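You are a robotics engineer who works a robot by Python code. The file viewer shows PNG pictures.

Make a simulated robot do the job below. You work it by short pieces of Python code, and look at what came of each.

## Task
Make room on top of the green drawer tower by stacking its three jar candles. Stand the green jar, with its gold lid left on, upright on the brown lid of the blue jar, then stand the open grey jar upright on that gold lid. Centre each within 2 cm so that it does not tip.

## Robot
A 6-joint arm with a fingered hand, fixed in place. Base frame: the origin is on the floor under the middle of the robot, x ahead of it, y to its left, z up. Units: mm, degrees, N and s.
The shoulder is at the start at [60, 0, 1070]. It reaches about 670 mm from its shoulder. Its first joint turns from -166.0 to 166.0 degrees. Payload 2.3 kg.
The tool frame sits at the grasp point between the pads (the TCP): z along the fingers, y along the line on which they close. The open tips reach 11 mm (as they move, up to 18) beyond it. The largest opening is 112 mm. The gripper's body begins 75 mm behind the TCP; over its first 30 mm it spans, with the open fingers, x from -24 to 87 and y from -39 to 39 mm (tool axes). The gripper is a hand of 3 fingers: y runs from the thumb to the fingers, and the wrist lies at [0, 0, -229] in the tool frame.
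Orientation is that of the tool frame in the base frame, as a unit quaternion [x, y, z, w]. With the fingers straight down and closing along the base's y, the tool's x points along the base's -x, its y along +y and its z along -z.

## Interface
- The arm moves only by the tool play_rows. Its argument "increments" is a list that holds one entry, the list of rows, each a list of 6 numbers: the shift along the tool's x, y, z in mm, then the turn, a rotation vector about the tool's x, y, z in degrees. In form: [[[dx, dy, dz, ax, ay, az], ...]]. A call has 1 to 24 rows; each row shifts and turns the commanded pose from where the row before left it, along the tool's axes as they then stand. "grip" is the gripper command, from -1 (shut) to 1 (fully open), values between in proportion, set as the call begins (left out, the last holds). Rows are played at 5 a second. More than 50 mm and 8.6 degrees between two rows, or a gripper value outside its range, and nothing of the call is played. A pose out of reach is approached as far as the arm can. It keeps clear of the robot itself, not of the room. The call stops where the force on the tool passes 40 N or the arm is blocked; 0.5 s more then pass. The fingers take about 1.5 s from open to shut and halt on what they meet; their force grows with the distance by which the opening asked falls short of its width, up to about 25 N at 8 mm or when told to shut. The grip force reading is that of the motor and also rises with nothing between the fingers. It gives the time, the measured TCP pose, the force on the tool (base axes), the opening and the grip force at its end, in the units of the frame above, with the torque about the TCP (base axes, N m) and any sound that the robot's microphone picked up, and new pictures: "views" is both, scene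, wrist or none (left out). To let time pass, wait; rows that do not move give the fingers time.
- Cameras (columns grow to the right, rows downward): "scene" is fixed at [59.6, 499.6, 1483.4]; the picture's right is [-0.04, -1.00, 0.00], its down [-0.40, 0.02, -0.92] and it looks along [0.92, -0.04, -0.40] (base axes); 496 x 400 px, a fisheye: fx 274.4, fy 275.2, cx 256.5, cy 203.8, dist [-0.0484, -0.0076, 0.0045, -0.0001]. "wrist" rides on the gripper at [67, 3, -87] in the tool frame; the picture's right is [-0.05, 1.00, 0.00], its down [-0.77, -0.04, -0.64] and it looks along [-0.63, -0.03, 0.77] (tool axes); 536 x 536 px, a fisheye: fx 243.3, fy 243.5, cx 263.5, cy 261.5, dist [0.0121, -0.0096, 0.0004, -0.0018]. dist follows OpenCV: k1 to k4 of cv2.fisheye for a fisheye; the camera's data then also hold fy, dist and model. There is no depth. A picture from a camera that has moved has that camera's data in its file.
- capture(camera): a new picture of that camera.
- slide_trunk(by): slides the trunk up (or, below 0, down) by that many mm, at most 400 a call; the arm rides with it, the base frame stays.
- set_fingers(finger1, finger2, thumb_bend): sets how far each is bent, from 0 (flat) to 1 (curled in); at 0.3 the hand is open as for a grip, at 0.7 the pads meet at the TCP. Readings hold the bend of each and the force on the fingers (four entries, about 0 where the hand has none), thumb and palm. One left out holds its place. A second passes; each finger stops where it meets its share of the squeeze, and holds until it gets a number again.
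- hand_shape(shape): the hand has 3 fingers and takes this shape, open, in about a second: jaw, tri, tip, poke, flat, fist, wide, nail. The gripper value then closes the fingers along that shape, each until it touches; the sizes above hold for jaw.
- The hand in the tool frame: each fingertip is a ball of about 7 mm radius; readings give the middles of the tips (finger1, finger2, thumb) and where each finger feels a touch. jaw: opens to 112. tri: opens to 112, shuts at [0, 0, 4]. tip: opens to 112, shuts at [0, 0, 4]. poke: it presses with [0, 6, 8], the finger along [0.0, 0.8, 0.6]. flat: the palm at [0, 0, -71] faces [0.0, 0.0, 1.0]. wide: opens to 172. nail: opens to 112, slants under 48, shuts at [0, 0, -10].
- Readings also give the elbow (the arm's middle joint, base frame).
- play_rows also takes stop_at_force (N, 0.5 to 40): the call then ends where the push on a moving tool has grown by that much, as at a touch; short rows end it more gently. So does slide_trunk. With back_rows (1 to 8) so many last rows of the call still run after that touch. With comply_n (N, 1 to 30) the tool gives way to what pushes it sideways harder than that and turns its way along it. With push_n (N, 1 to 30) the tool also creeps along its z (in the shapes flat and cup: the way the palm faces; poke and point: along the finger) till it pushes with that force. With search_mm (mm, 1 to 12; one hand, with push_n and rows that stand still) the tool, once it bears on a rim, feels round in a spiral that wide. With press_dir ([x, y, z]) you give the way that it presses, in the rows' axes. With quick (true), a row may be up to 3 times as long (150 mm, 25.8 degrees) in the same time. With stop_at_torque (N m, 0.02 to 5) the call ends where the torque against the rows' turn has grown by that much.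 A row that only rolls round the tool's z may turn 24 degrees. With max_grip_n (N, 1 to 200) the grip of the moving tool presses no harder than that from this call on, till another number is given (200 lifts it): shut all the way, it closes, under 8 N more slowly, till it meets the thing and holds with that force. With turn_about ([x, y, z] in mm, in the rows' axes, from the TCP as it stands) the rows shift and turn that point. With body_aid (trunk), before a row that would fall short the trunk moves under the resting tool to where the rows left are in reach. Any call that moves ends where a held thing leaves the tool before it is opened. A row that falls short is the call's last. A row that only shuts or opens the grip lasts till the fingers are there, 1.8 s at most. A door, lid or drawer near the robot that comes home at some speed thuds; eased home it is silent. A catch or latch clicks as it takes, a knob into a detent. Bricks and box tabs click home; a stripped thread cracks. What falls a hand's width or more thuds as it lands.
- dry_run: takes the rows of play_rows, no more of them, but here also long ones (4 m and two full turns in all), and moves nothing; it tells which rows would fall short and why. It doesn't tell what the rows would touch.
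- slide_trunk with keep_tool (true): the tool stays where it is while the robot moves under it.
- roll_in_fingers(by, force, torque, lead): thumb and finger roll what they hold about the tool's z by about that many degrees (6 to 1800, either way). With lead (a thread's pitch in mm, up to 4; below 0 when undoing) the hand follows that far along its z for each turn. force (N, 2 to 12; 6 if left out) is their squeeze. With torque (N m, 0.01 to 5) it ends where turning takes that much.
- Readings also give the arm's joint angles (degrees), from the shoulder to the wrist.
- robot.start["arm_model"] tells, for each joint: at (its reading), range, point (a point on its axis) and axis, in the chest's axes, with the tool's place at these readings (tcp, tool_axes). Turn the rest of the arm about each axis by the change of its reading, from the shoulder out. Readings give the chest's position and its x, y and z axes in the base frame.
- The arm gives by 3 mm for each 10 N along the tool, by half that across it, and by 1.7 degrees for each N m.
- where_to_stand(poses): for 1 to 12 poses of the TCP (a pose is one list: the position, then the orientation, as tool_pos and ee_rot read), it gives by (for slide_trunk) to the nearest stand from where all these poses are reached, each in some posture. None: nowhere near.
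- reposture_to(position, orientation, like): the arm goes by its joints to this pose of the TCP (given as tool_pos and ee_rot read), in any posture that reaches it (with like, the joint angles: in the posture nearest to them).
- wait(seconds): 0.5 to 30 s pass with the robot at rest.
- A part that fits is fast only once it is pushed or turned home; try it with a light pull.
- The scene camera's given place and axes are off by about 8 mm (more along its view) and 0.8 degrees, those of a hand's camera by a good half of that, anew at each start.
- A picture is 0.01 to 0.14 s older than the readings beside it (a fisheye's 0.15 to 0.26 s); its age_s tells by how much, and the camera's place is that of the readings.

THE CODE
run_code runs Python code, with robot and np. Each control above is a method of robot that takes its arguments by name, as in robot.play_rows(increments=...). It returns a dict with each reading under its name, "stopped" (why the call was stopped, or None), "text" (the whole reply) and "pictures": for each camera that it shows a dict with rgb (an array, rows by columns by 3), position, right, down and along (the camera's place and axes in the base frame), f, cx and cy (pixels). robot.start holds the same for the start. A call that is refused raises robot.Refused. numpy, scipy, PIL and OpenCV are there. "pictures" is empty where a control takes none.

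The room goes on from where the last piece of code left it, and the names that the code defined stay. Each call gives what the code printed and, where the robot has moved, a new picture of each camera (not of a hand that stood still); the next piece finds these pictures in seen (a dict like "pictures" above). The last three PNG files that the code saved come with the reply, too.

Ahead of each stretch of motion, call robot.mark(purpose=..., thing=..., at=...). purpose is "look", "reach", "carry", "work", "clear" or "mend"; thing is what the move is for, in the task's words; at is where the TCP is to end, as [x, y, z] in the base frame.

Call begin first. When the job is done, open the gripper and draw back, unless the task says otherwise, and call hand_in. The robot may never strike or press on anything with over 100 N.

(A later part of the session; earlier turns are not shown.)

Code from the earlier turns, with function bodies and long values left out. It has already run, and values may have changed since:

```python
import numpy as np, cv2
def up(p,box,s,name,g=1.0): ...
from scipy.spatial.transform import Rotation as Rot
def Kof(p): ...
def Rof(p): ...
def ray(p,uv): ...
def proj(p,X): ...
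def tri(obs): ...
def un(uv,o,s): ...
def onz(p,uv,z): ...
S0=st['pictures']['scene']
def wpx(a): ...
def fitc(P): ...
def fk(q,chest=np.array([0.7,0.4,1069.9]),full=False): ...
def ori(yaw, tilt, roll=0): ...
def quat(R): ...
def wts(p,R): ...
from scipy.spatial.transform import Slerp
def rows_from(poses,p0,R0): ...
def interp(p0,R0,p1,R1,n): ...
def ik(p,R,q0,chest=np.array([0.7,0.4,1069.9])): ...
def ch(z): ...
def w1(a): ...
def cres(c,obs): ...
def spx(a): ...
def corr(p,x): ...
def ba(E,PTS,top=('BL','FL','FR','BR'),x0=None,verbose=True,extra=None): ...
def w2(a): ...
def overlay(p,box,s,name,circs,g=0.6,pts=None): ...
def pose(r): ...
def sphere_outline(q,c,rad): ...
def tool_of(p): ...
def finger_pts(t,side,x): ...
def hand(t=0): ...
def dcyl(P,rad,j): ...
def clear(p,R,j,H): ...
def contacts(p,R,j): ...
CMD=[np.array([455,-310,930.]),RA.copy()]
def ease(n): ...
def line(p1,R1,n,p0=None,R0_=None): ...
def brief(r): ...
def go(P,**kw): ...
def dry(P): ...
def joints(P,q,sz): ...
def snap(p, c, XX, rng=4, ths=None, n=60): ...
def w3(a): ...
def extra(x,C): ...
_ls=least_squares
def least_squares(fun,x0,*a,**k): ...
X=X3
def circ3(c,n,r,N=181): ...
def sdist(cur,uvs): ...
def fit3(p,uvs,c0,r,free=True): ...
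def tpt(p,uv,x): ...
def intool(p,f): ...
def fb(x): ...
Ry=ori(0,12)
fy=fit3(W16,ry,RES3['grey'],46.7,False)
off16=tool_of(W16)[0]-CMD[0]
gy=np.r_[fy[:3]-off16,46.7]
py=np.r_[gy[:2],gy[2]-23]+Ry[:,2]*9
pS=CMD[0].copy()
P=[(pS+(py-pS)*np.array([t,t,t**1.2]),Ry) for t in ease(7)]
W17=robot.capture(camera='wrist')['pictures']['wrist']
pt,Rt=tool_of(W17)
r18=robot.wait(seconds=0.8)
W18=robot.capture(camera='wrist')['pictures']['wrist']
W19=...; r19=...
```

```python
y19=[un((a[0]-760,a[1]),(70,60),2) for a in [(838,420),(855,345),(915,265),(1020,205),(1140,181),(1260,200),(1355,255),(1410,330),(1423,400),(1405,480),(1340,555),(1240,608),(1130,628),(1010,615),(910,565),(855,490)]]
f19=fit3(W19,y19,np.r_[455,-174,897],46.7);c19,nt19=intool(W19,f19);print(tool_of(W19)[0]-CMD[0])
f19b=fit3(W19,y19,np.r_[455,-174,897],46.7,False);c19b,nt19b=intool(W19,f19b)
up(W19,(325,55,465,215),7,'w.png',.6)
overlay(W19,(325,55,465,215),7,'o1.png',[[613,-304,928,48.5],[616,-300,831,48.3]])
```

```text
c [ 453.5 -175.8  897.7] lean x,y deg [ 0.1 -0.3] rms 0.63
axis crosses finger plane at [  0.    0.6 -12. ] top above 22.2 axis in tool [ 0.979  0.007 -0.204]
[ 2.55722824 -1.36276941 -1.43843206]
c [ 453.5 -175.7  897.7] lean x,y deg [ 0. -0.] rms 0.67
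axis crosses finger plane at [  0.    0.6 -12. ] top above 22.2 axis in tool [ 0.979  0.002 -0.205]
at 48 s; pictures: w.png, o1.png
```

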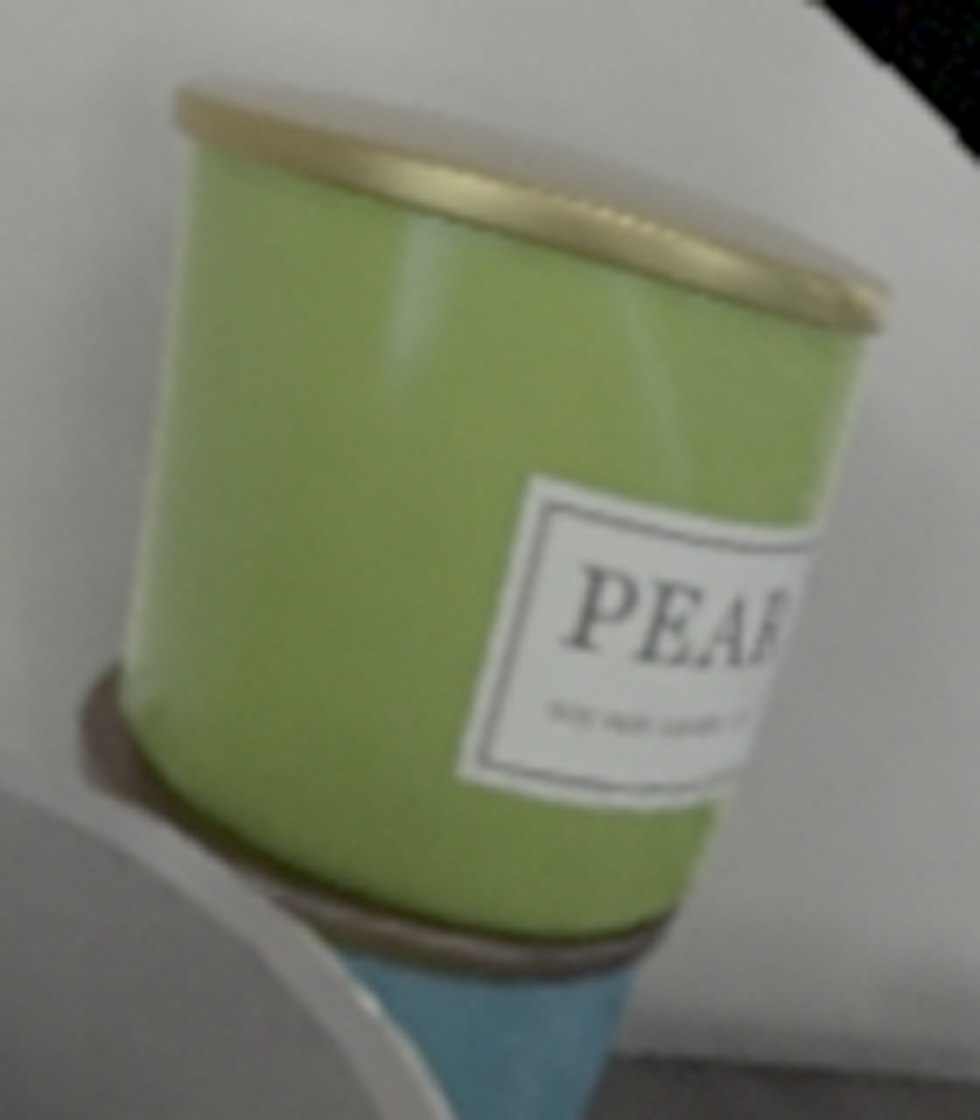

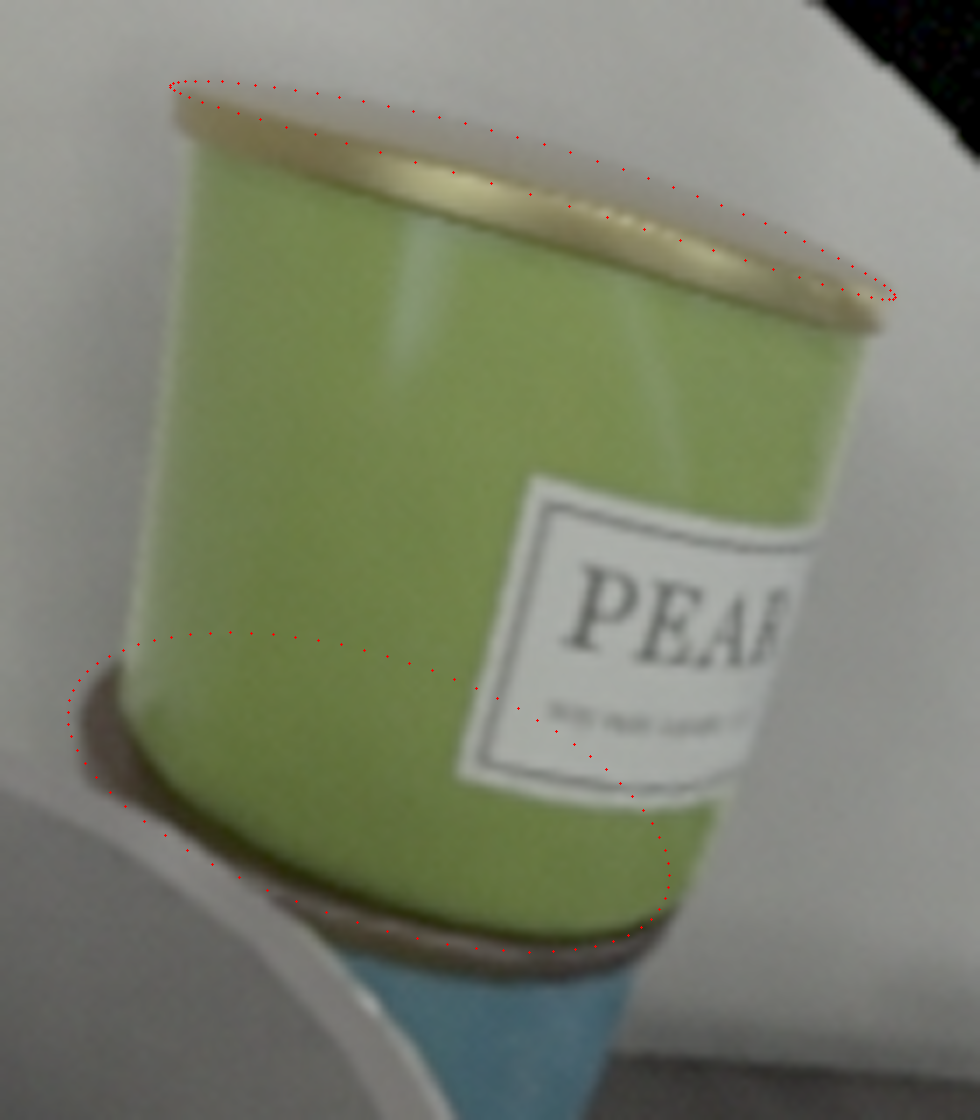

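```python
GL=np.array([612.3,-303,928.]);axp=np.array([0,0.6,-12.]);Rp=ori(-21,11.8)
pp=np.r_[GL[:2],0]-Rp@axp;pp[2]=982;hovp=pp+[0,0,14];print(pp)
pS,RS=CMD[0].copy(),CMD[1].copy();sl=Slerp([0,1],Rot.from_matrix([RS,Rp]))
B=np.array([pS,pS+[25,-25,110],[545,-250,hovp[2]+25],hovp]);P=[]
for t in ease(16):
    P.append(((1-t)**3*B[0]+3*t*(1-t)**2*B[1]+3*t*t*(1-t)*B[2]+t**3*B[3],sl(t).as_matrix()))
gaps=[(round(np.hypot(*((p+R@axp)[:2]-GL[:2]))-95),round(p[2]-982)) for p,R in P];print(gaps)
q=joints(P+[(pp,Rp)],np.array(r19['joint angles']),1001)
txt=robot.dry_run(increments=[rows_from(P+[(pp-[0,0,8],Rp)],*CMD)])['text'];print(txt)
if txt.startswith('every') and all(max(g)>=13 for g in gaps):
    robot.mark(purpose="carry",thing="grey jar",at=pp.round().tolist())
    r20=go(P);print(r20['fingertips'],r20.get('touch'))
    W20=robot.capture(camera='wrist')['pictures']['wrist'];S20=robot.capture(camera='scene')['pictures']['scene']
    pt,Rt=tool_of(W20);cl=pt+Rt@c19;nl=Rt@nt19;print('rim',cl.round(1),nl.round(3),pt-CMD[0])
    overlay(W20,(70,80,450,460),3,'o1.png',[[613.5,-304,928,48.5]],pts=circ3(cl,nl,46.7,40))
    overlay(S20,(406,220,496,330),9,'s.png',[[613.5,-304,928,48.5]],pts=np.vstack([circ3(cl,nl,46.7,24)]))
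```

```text
[ 623.48123798 -306.64938813  982.        ]
[(108, -98), (103, -85), (97, -70), (88, -53), (77, -36), (63, -21), (48, -7), (31, 4), (13, 12), (-5, 18), (-24, 21), (-43, 22), (-60, 20), (-75, 18), (-87, 16), (-95, 14)]
[ 465. -176.  884.] [  44.   47.    0.  124.  110.   85. -108.] 0.0
[ 469. -180.  897.] [  43.   44.    0.  124.  112.   82. -105.] 0.0
[ 474. -184.  912.] [  43.   40.    0.  124.  114.   79. -102.] 0.0
[ 480. -191.  929.] [ 42.  37.   0. 123. 117.  74. -97.] 0.0
[ 489. -198.  946.] [ 41.  35.   0. 121. 120.  69. -92.] 0.0
[ 498. -207.  961.] [ 40.  33.   0. 118. 122.  63. -88.] 0.0
[ 510. -217.  975.] [ 39.  32.   0. 113. 124.  58. -83.] 0.0
[ 523. -228.  986.] [ 38.  33.   0. 108. 127.  52. -79.] 0.0
[ 537. -240.  994.] [ 37.  34.   0. 102. 129.  47. -76.] 0.0
[ 552. -252. 1000.] [ 36.  37.   0.  96. 131.  42. -73.] 0.0
[ 567. -264. 1003.] [ 35.  40.   0.  88. 132.  37. -70.] 0.0
[ 581. -275. 1004.] [ 34.  44.   0.  81. 133.  32. -66.] 0.0
[ 595. -286. 1002.] [ 34.  48.   0.  73. 133.  28. -63.] 0.0
[ 607. -295. 1000.] [ 33.  52.   0.  65. 132.  23. -59.] 0.0
[ 617. -302.  998.] [ 33.  56.   0.  58. 129.  20. -53.] 0.0
[ 623. -307.  996.] [ 33.  59.   0.  53. 125.  17. -47.] 0.0
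[ 623. -307.  982.] [ 33.  60.   0.  53. 131.  19. -54.] 0.0
every row is in reach
fingertips at the last pose, as now bent (base frame): [[612.0, -354.0, 983.0], [608.0, -353.0, 963.0], [645.0, -262.0, 973.0]]
stop None | pos [ 623.4 -307.6  994. ] yaw -20.8 tilt 11.5 roll -0.2 F [0.3, 0.5, -3.9] M [-0.03, -0.08, 0.0] w 82.2 ff 24.7 [15.0, 15.2, 0.0, 0.1, 31.1, 0.0] q [32.8, 59.9, 0.0, 51.3, 124.4, 17.4, -46.4] chest [0.5, 0.3, 1001.1]
[[9.6, 47.0, 4.5], [-9.8, 47.6, 3.8], [-0.1, -48.8, 2.5]] [[9.4, 46.1, -4.8], [-9.6, 46.4, -1.0], [0.3, -47.4, -17.0]]
rim [ 612.6 -305.  1020.3] [-0.008 -0.007  1.   ] [ 0.50972519 -1.84507711 -0.29581674]
at 52 s; pictures: scene, wrist, o1.png, s.png
```

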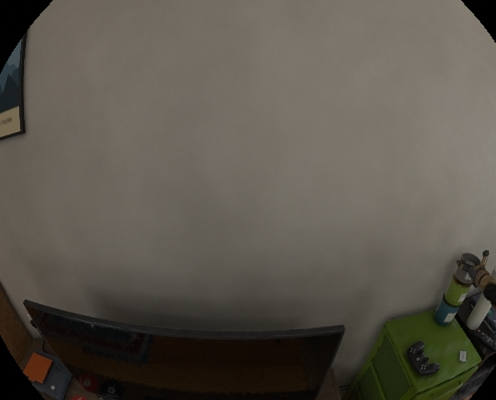

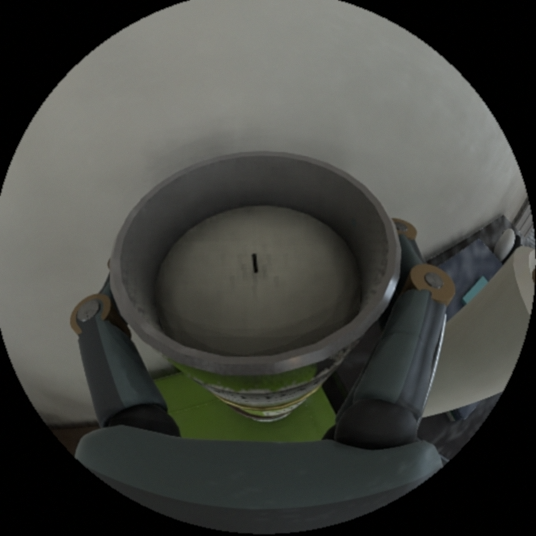

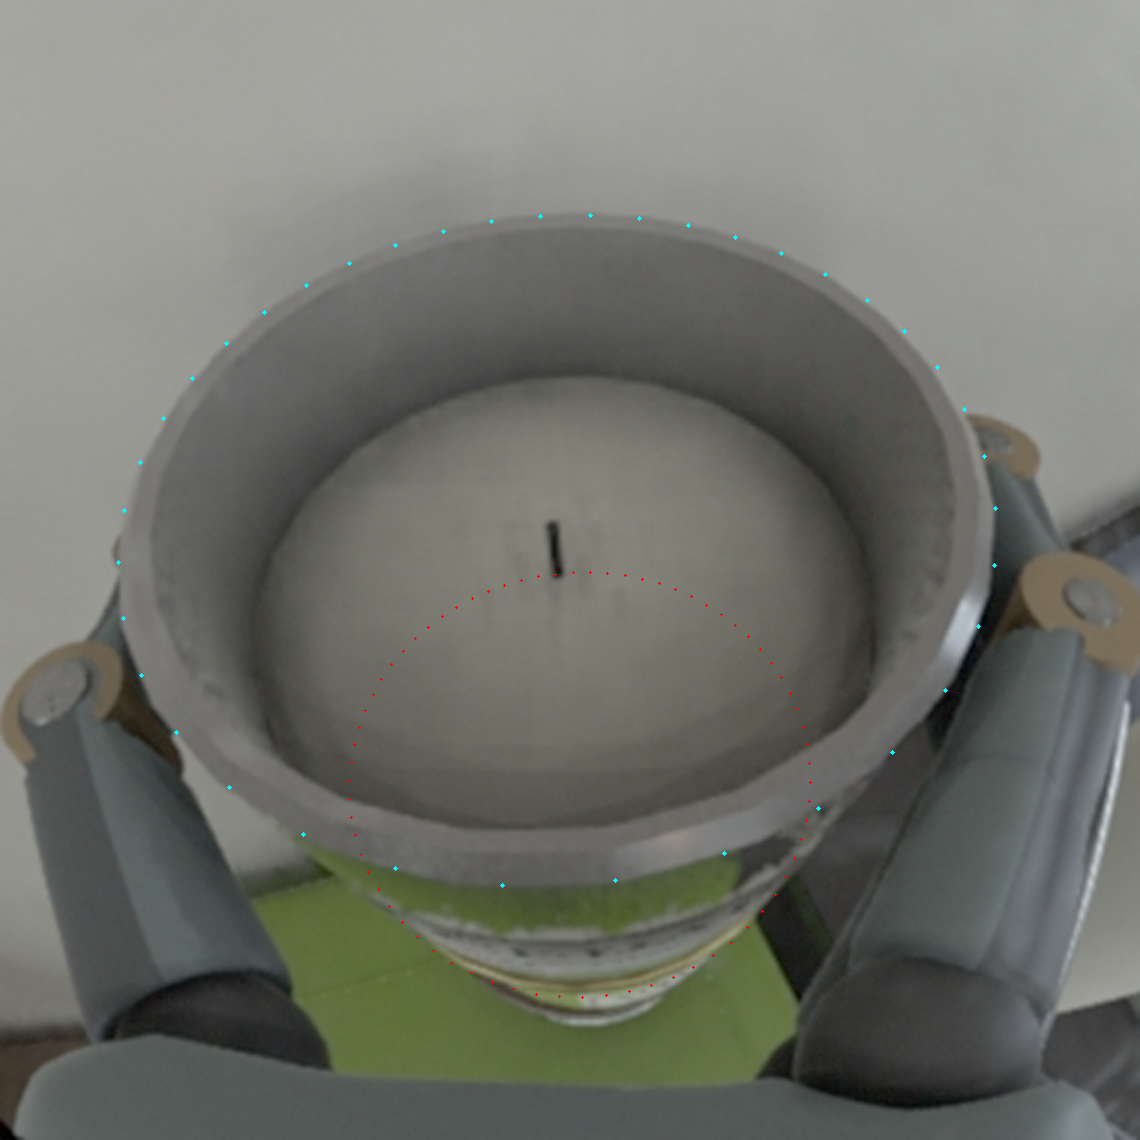

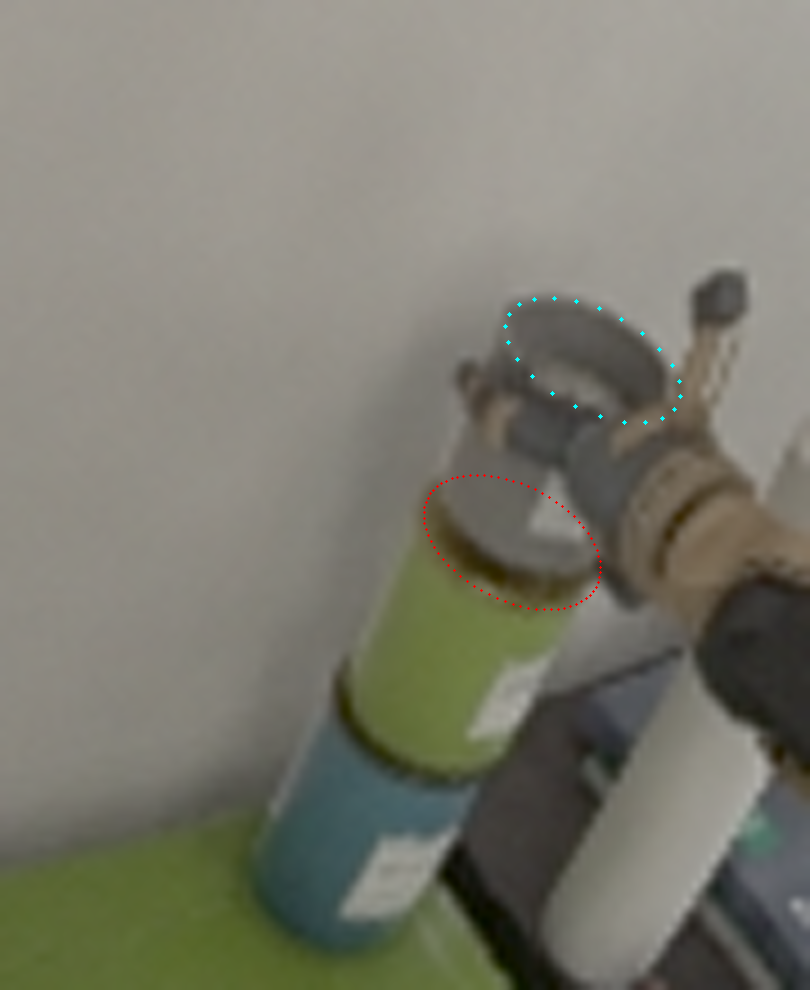

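```python
robot.mark(purpose="carry",thing="grey jar",at=(pp+[2,0,0]).round().tolist())
dz=[4,7.5,10,11.5,13,14.5,16,17.5,19,20.5,22,23.5]
P=[(CMD[0]+np.array([2.3,0.2,0])*min(1,d/7.5)-[0,0,d],CMD[1]) for d in dz]
r21=go(P,stop_at_force=4);print(r21['text'])
W21=robot.capture(camera='wrist')['pictures']['wrist'];S21=robot.capture(camera='scene')['pictures']['scene']
up(S21,(406,220,496,330),9,'s.png',.6);up(W21,(170,340,360,450),6,'w.png',.6)
```

```text
stop stopped in row 8: the force on the tool changed by as much as was asked; the commanded pose now lies on the row's line, as far along as the tool got | pos [ 627.4 -307.2  981. ] yaw -21.1 tilt 11.5 roll -0.0 F [0.4, -0.2, -2.5] M [-0.02, 0.01, 0.01] w 82.2 ff 25.0 [15.1, 14.9, 0.0, 0.1, 30.9, 0.0] q [32.6, 62.3, 0.0, 49.9, 127.6, 17.9, -49.9] chest [0.3, 0.5, 1001.0]
clock: 54.1
tool_pos: [627.4, -307.2, 981.0]
ee_rot: [0.761, -0.142, 0.622, 0.116]
wrist_force: [0.4, -0.2, -2.5]
moment: [-0.02, 0.01, 0.01]
width: 82.2
finger_force: 25.0
shape: jaw
bend: [0.42, 0.41, 0.4]
finger forces: [15.1, 14.9, 0.0, 0.1, 30.9, 0.0]
fingertips: [[9.6, 47.0, 4.5], [-9.8, 47.6, 3.8], [-0.1, -48.8, 2.5]]
touch: [[9.5, 45.8, -5.4], [-11.0, 46.1, -0.1], [-0.1, -47.4, -16.6]]
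joint angles: [32.6, 62.3, 0.0, 49.9, 127.6, 17.9, -49.9]
elbow: [242.9, -116.1, 1079.0]
joints allow a turn about the tool's z of: [220.0, -120.0]
trunk travel left (down, up): [-356.0, 234.0]
chest position: [0.3, 0.5, 1001.0]
chest axes: [[1.0, 0.0, -0.0002], [0.0, 1.0, -0.0002], [0.0002, 0.0002, 1.0]]
stopped in row 8: the force on the tool changed by as much as was asked; the commanded pose now lies on the row's line, as far along as the tool got
at 54 s; pictures: scene, wrist, s.png, w.png
```

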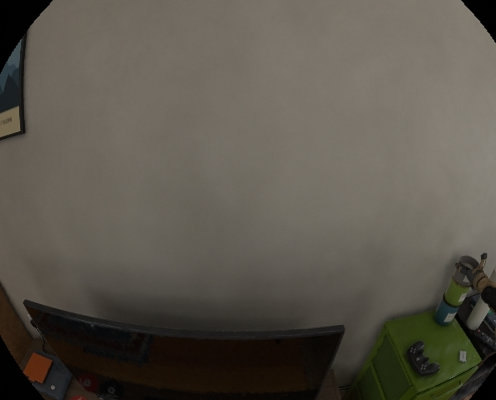

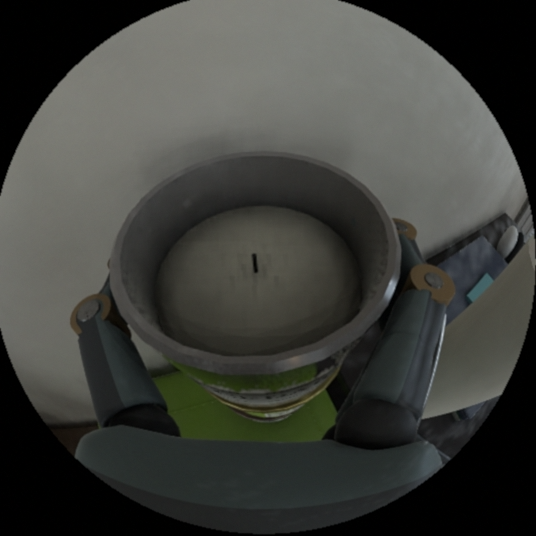

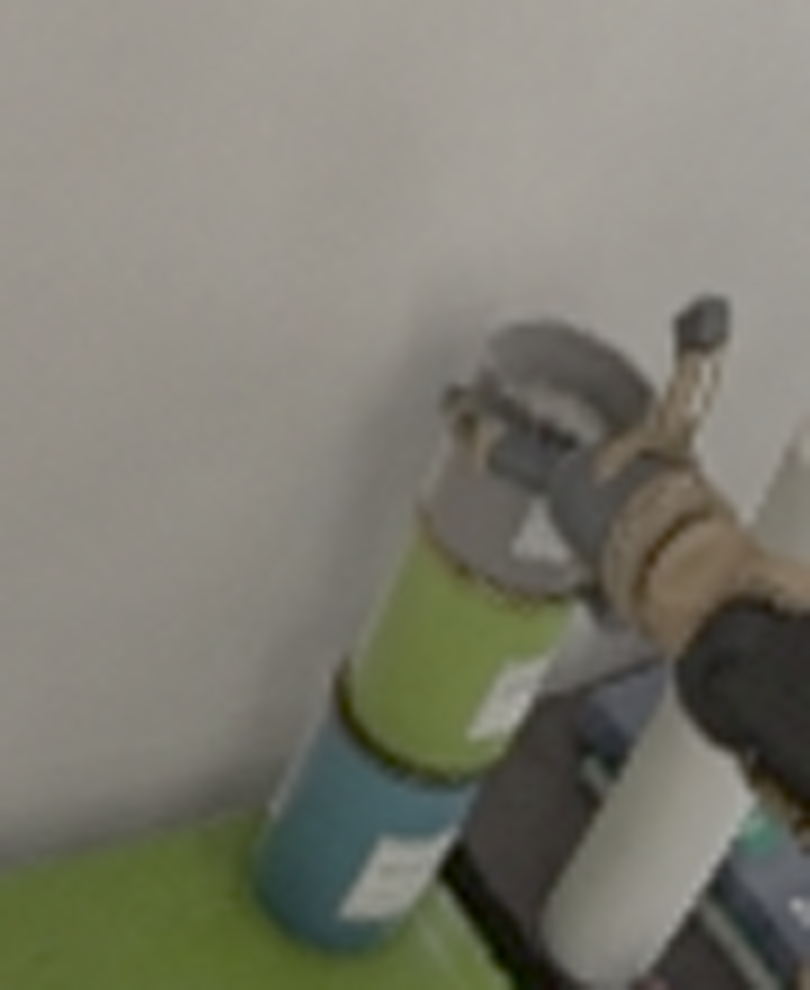

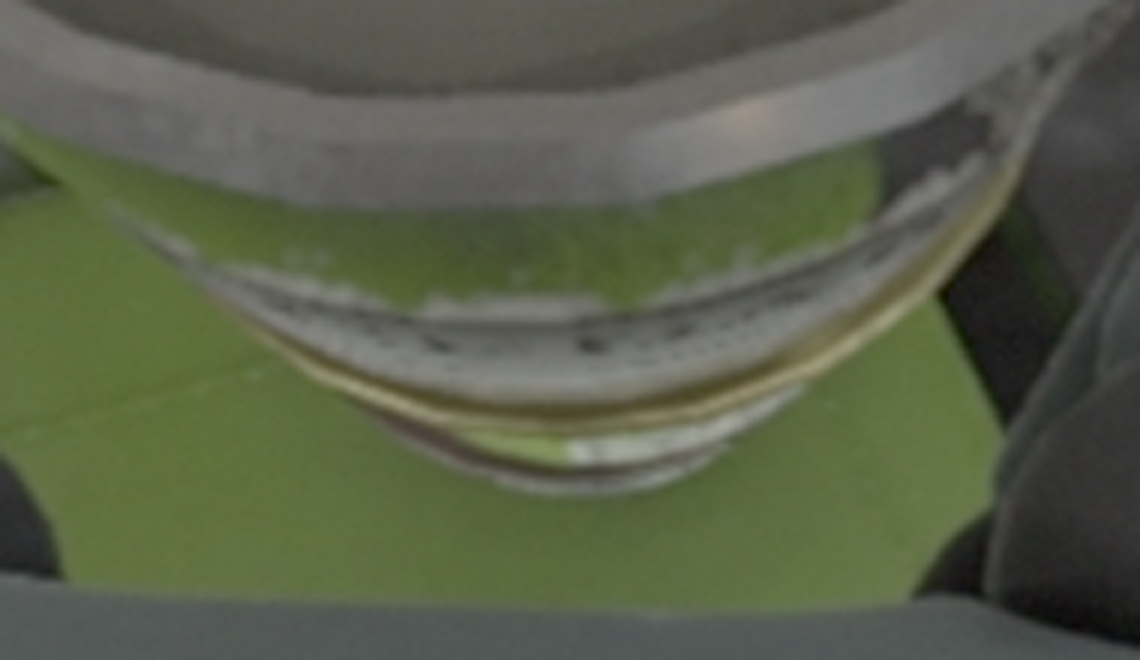

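```python
h=np.r_[CMD[1][:2,2]/np.linalg.norm(CMD[1][:2,2]),0];pe=CMD[0]-h*165+[0,0,15]
robot.mark(purpose="clear",thing="grey jar",at=pe.round().tolist())
r22=go([tuple(CMD)],grip=1);print(r22['fingertips'])
if r22['width']>104 and min(abs(t[1]) for t in r22['fingertips'])>57:
    r23=go(line(pe,CMD[1],10));print(r23['fingertips'])
    W23=robot.capture(camera='wrist')['pictures']['wrist'];S23=robot.capture(camera='scene')['pictures']['scene']
    up(S23,(386,230,496,390),6,'s.png',.6);up(W23,(150,130,370,400),4,'w.png',.6)
```

```text
stop None | pos [ 625.3 -307.2  983.1] yaw -20.9 tilt 11.4 roll -0.2 F [-0.4, -0.3, 0.2] M [0.0, -0.01, -0.01] w 110.9 ff 0.0 [0.0, 0.0, 0.0, 0.0, 0.0, 0.1] q [32.5, 62.1, 0.0, 50.5, 128.6, 18.2, -51.0] chest [0.0, 0.6, 1001.1]
[[10.0, 62.3, 5.8], [-10.5, 62.1, 4.4], [0.3, -63.7, 2.7]]
stop None | pos [ 473.1 -246.3  997.2] yaw -20.9 tilt 11.4 roll -0.2 F [0.4, 1.2, -0.5] M [-0.02, 0.0, 0.03] w 111.3 ff 0.0 [0.0, 0.0, 0.1, 0.1, 0.0, 0.1] q [39.6, 23.6, 0.0, 121.6, 139.9, 53.8, -89.4] chest [-0.5, 0.8, 1001.1]
[[10.1, 63.3, 3.7], [-10.5, 62.1, 4.4], [0.3, -63.7, 2.7]]
at 58 s; pictures: scene, wrist, s.png, w.png
```

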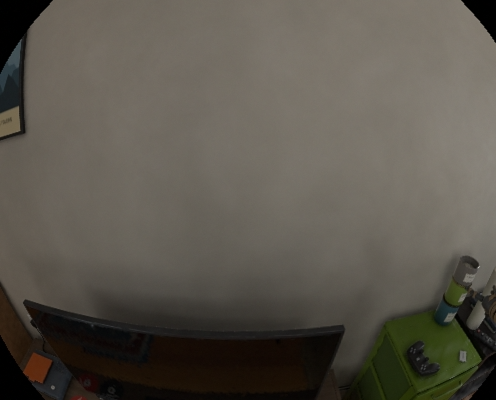

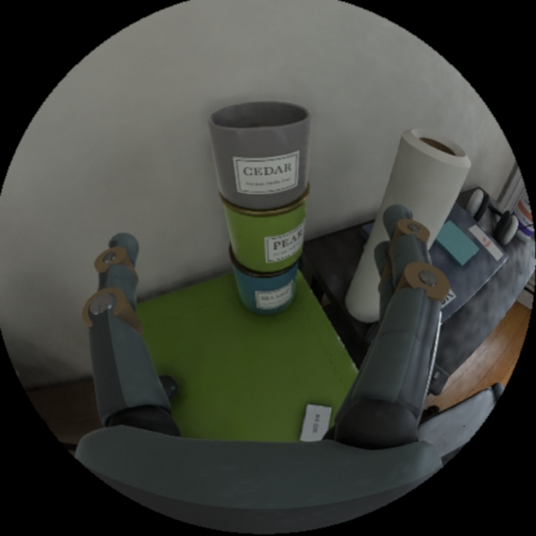

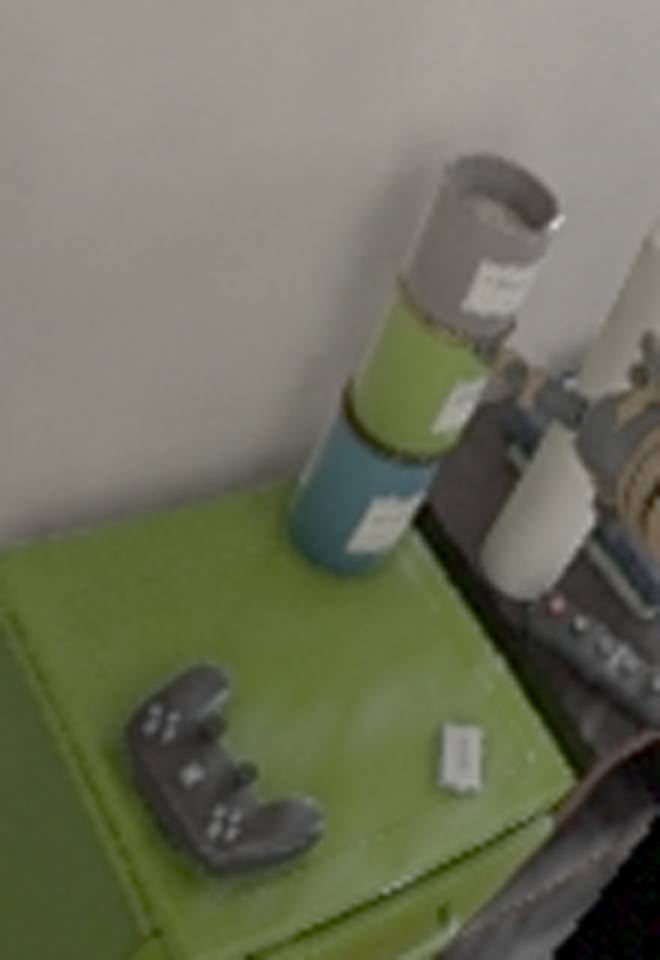

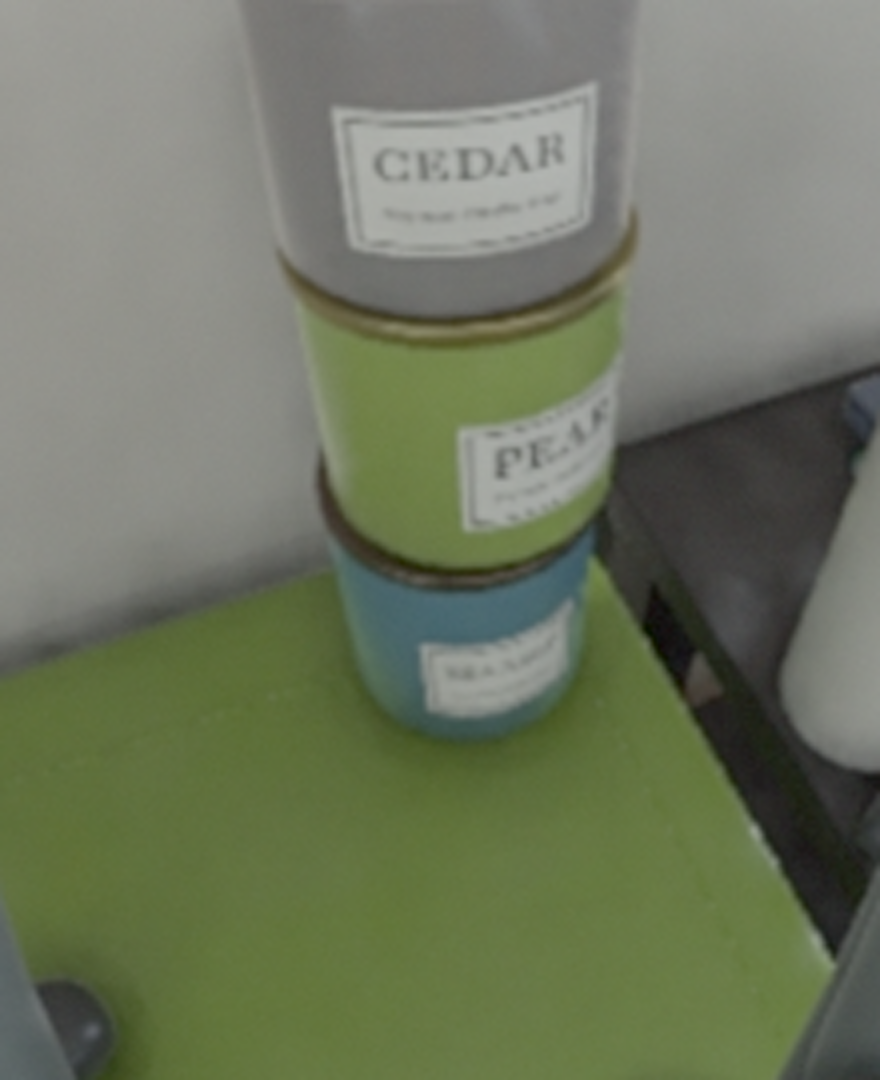

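```python
A=corr(W23,X);w=lambda a:un(a,(150,130),4)
def arc(pts,z,r):
    s=_ls(lambda x:sdist(proj(A,circ3([x[0],x[1],z],[0,0,1],r)),pts),[615,-302]);return s.x.round(1),np.sqrt((s.fun**2).mean()).round(2)
print('gold',arc([w(a) for a in[(280,258),(320,298),(380,324),(440,331),(520,319),(590,286),(636,228)]],927.5,48.3))
print('brown',arc([w(a) for a in[(317,478),(340,530),(390,567),(450,580),(520,570),(580,535)]],831,48.2))
rim=snap(W23,np.array([614.5,-303.5,1006,46.7]),X,2.5,ths=np.radians(-21+np.linspace(-110,110,23)))
print('grey',arc(rim,1006,46.7))
overlay(W23,(190,90,330,330),4.5,'o1.png',[[614.5,-303.5,1006,46.7],[614.5,-303.5,927.5,48.3],[614.5,-303.5,831,48.2]])
up(np.hstack([S0['rgb'][250:400,386:496],S23['rgb'][250:400,386:496]]),(0,0,220,150),6,'s.png',.6)
```

```text
gold (array([ 618.3, -303.7]), np.float64(0.6))
brown (array([ 617.3, -301.7]), np.float64(0.34))
grey (array([ 621. , -304.9]), np.float64(0.96))
at 58 s; pictures: o1.png, s.png
```

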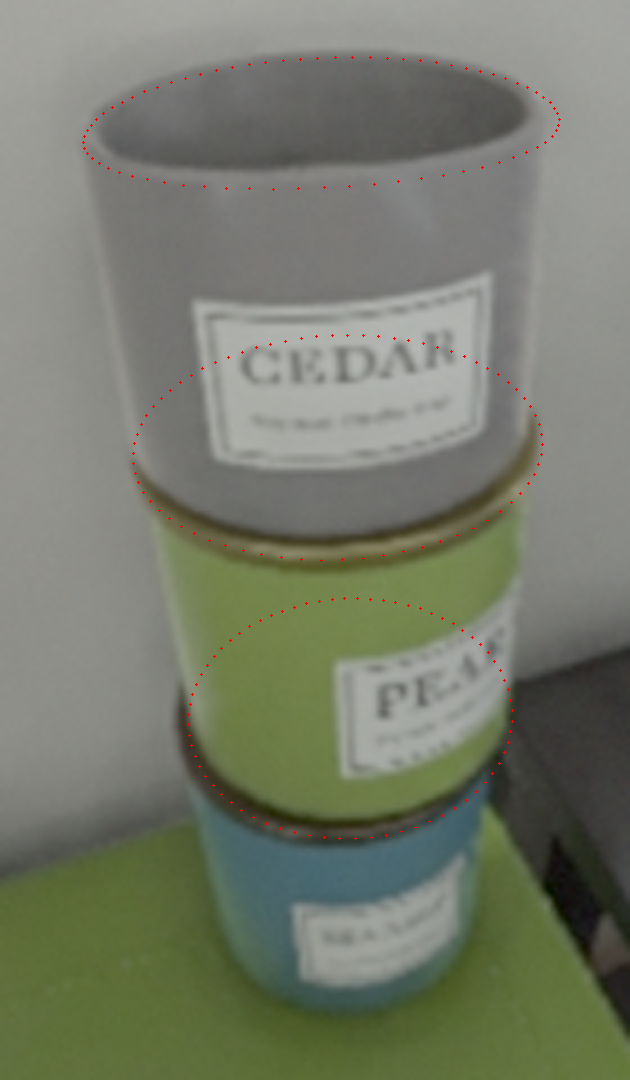

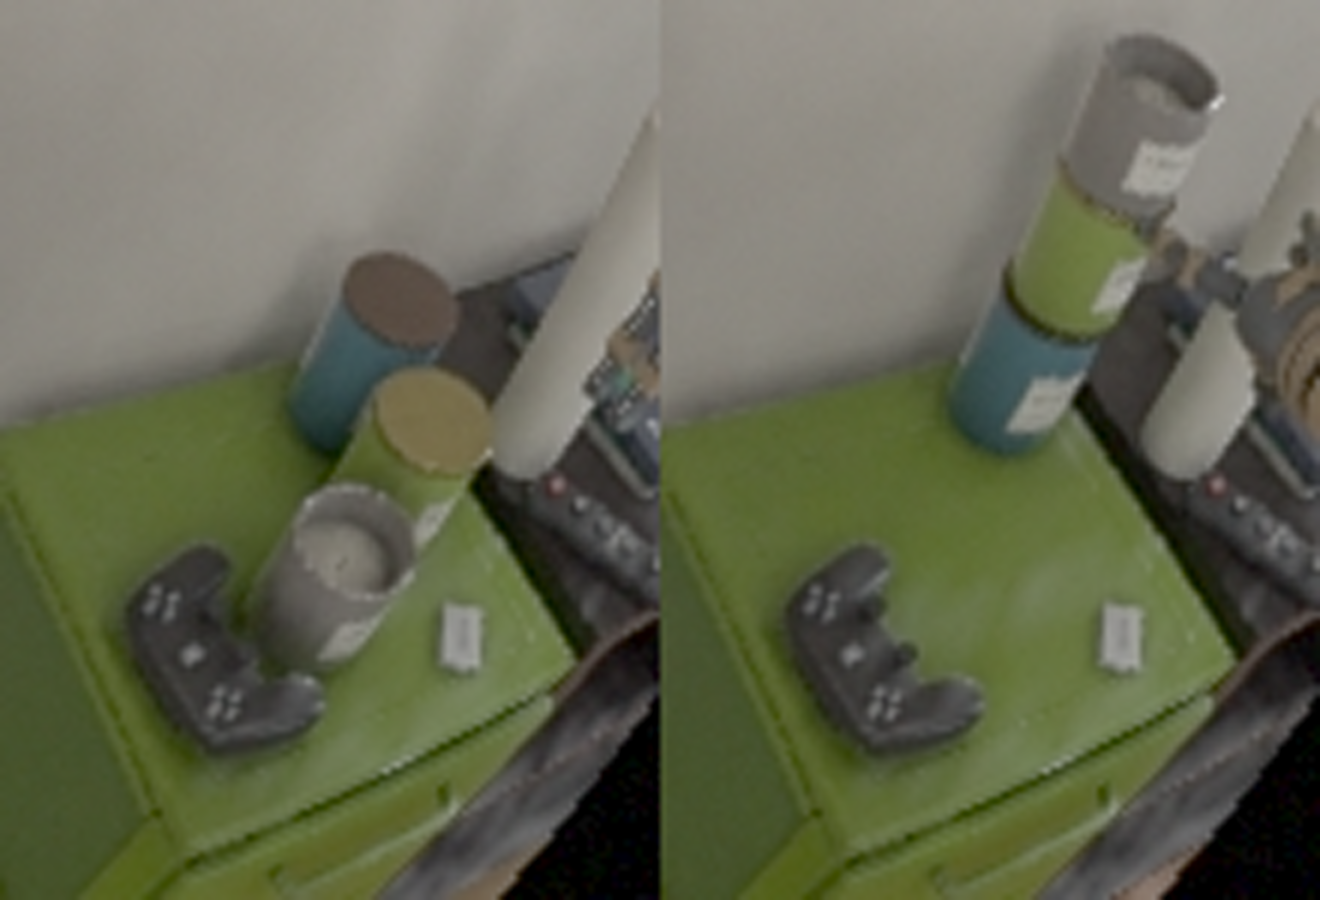

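Request:
hand_in()

```text
Handed in.
```

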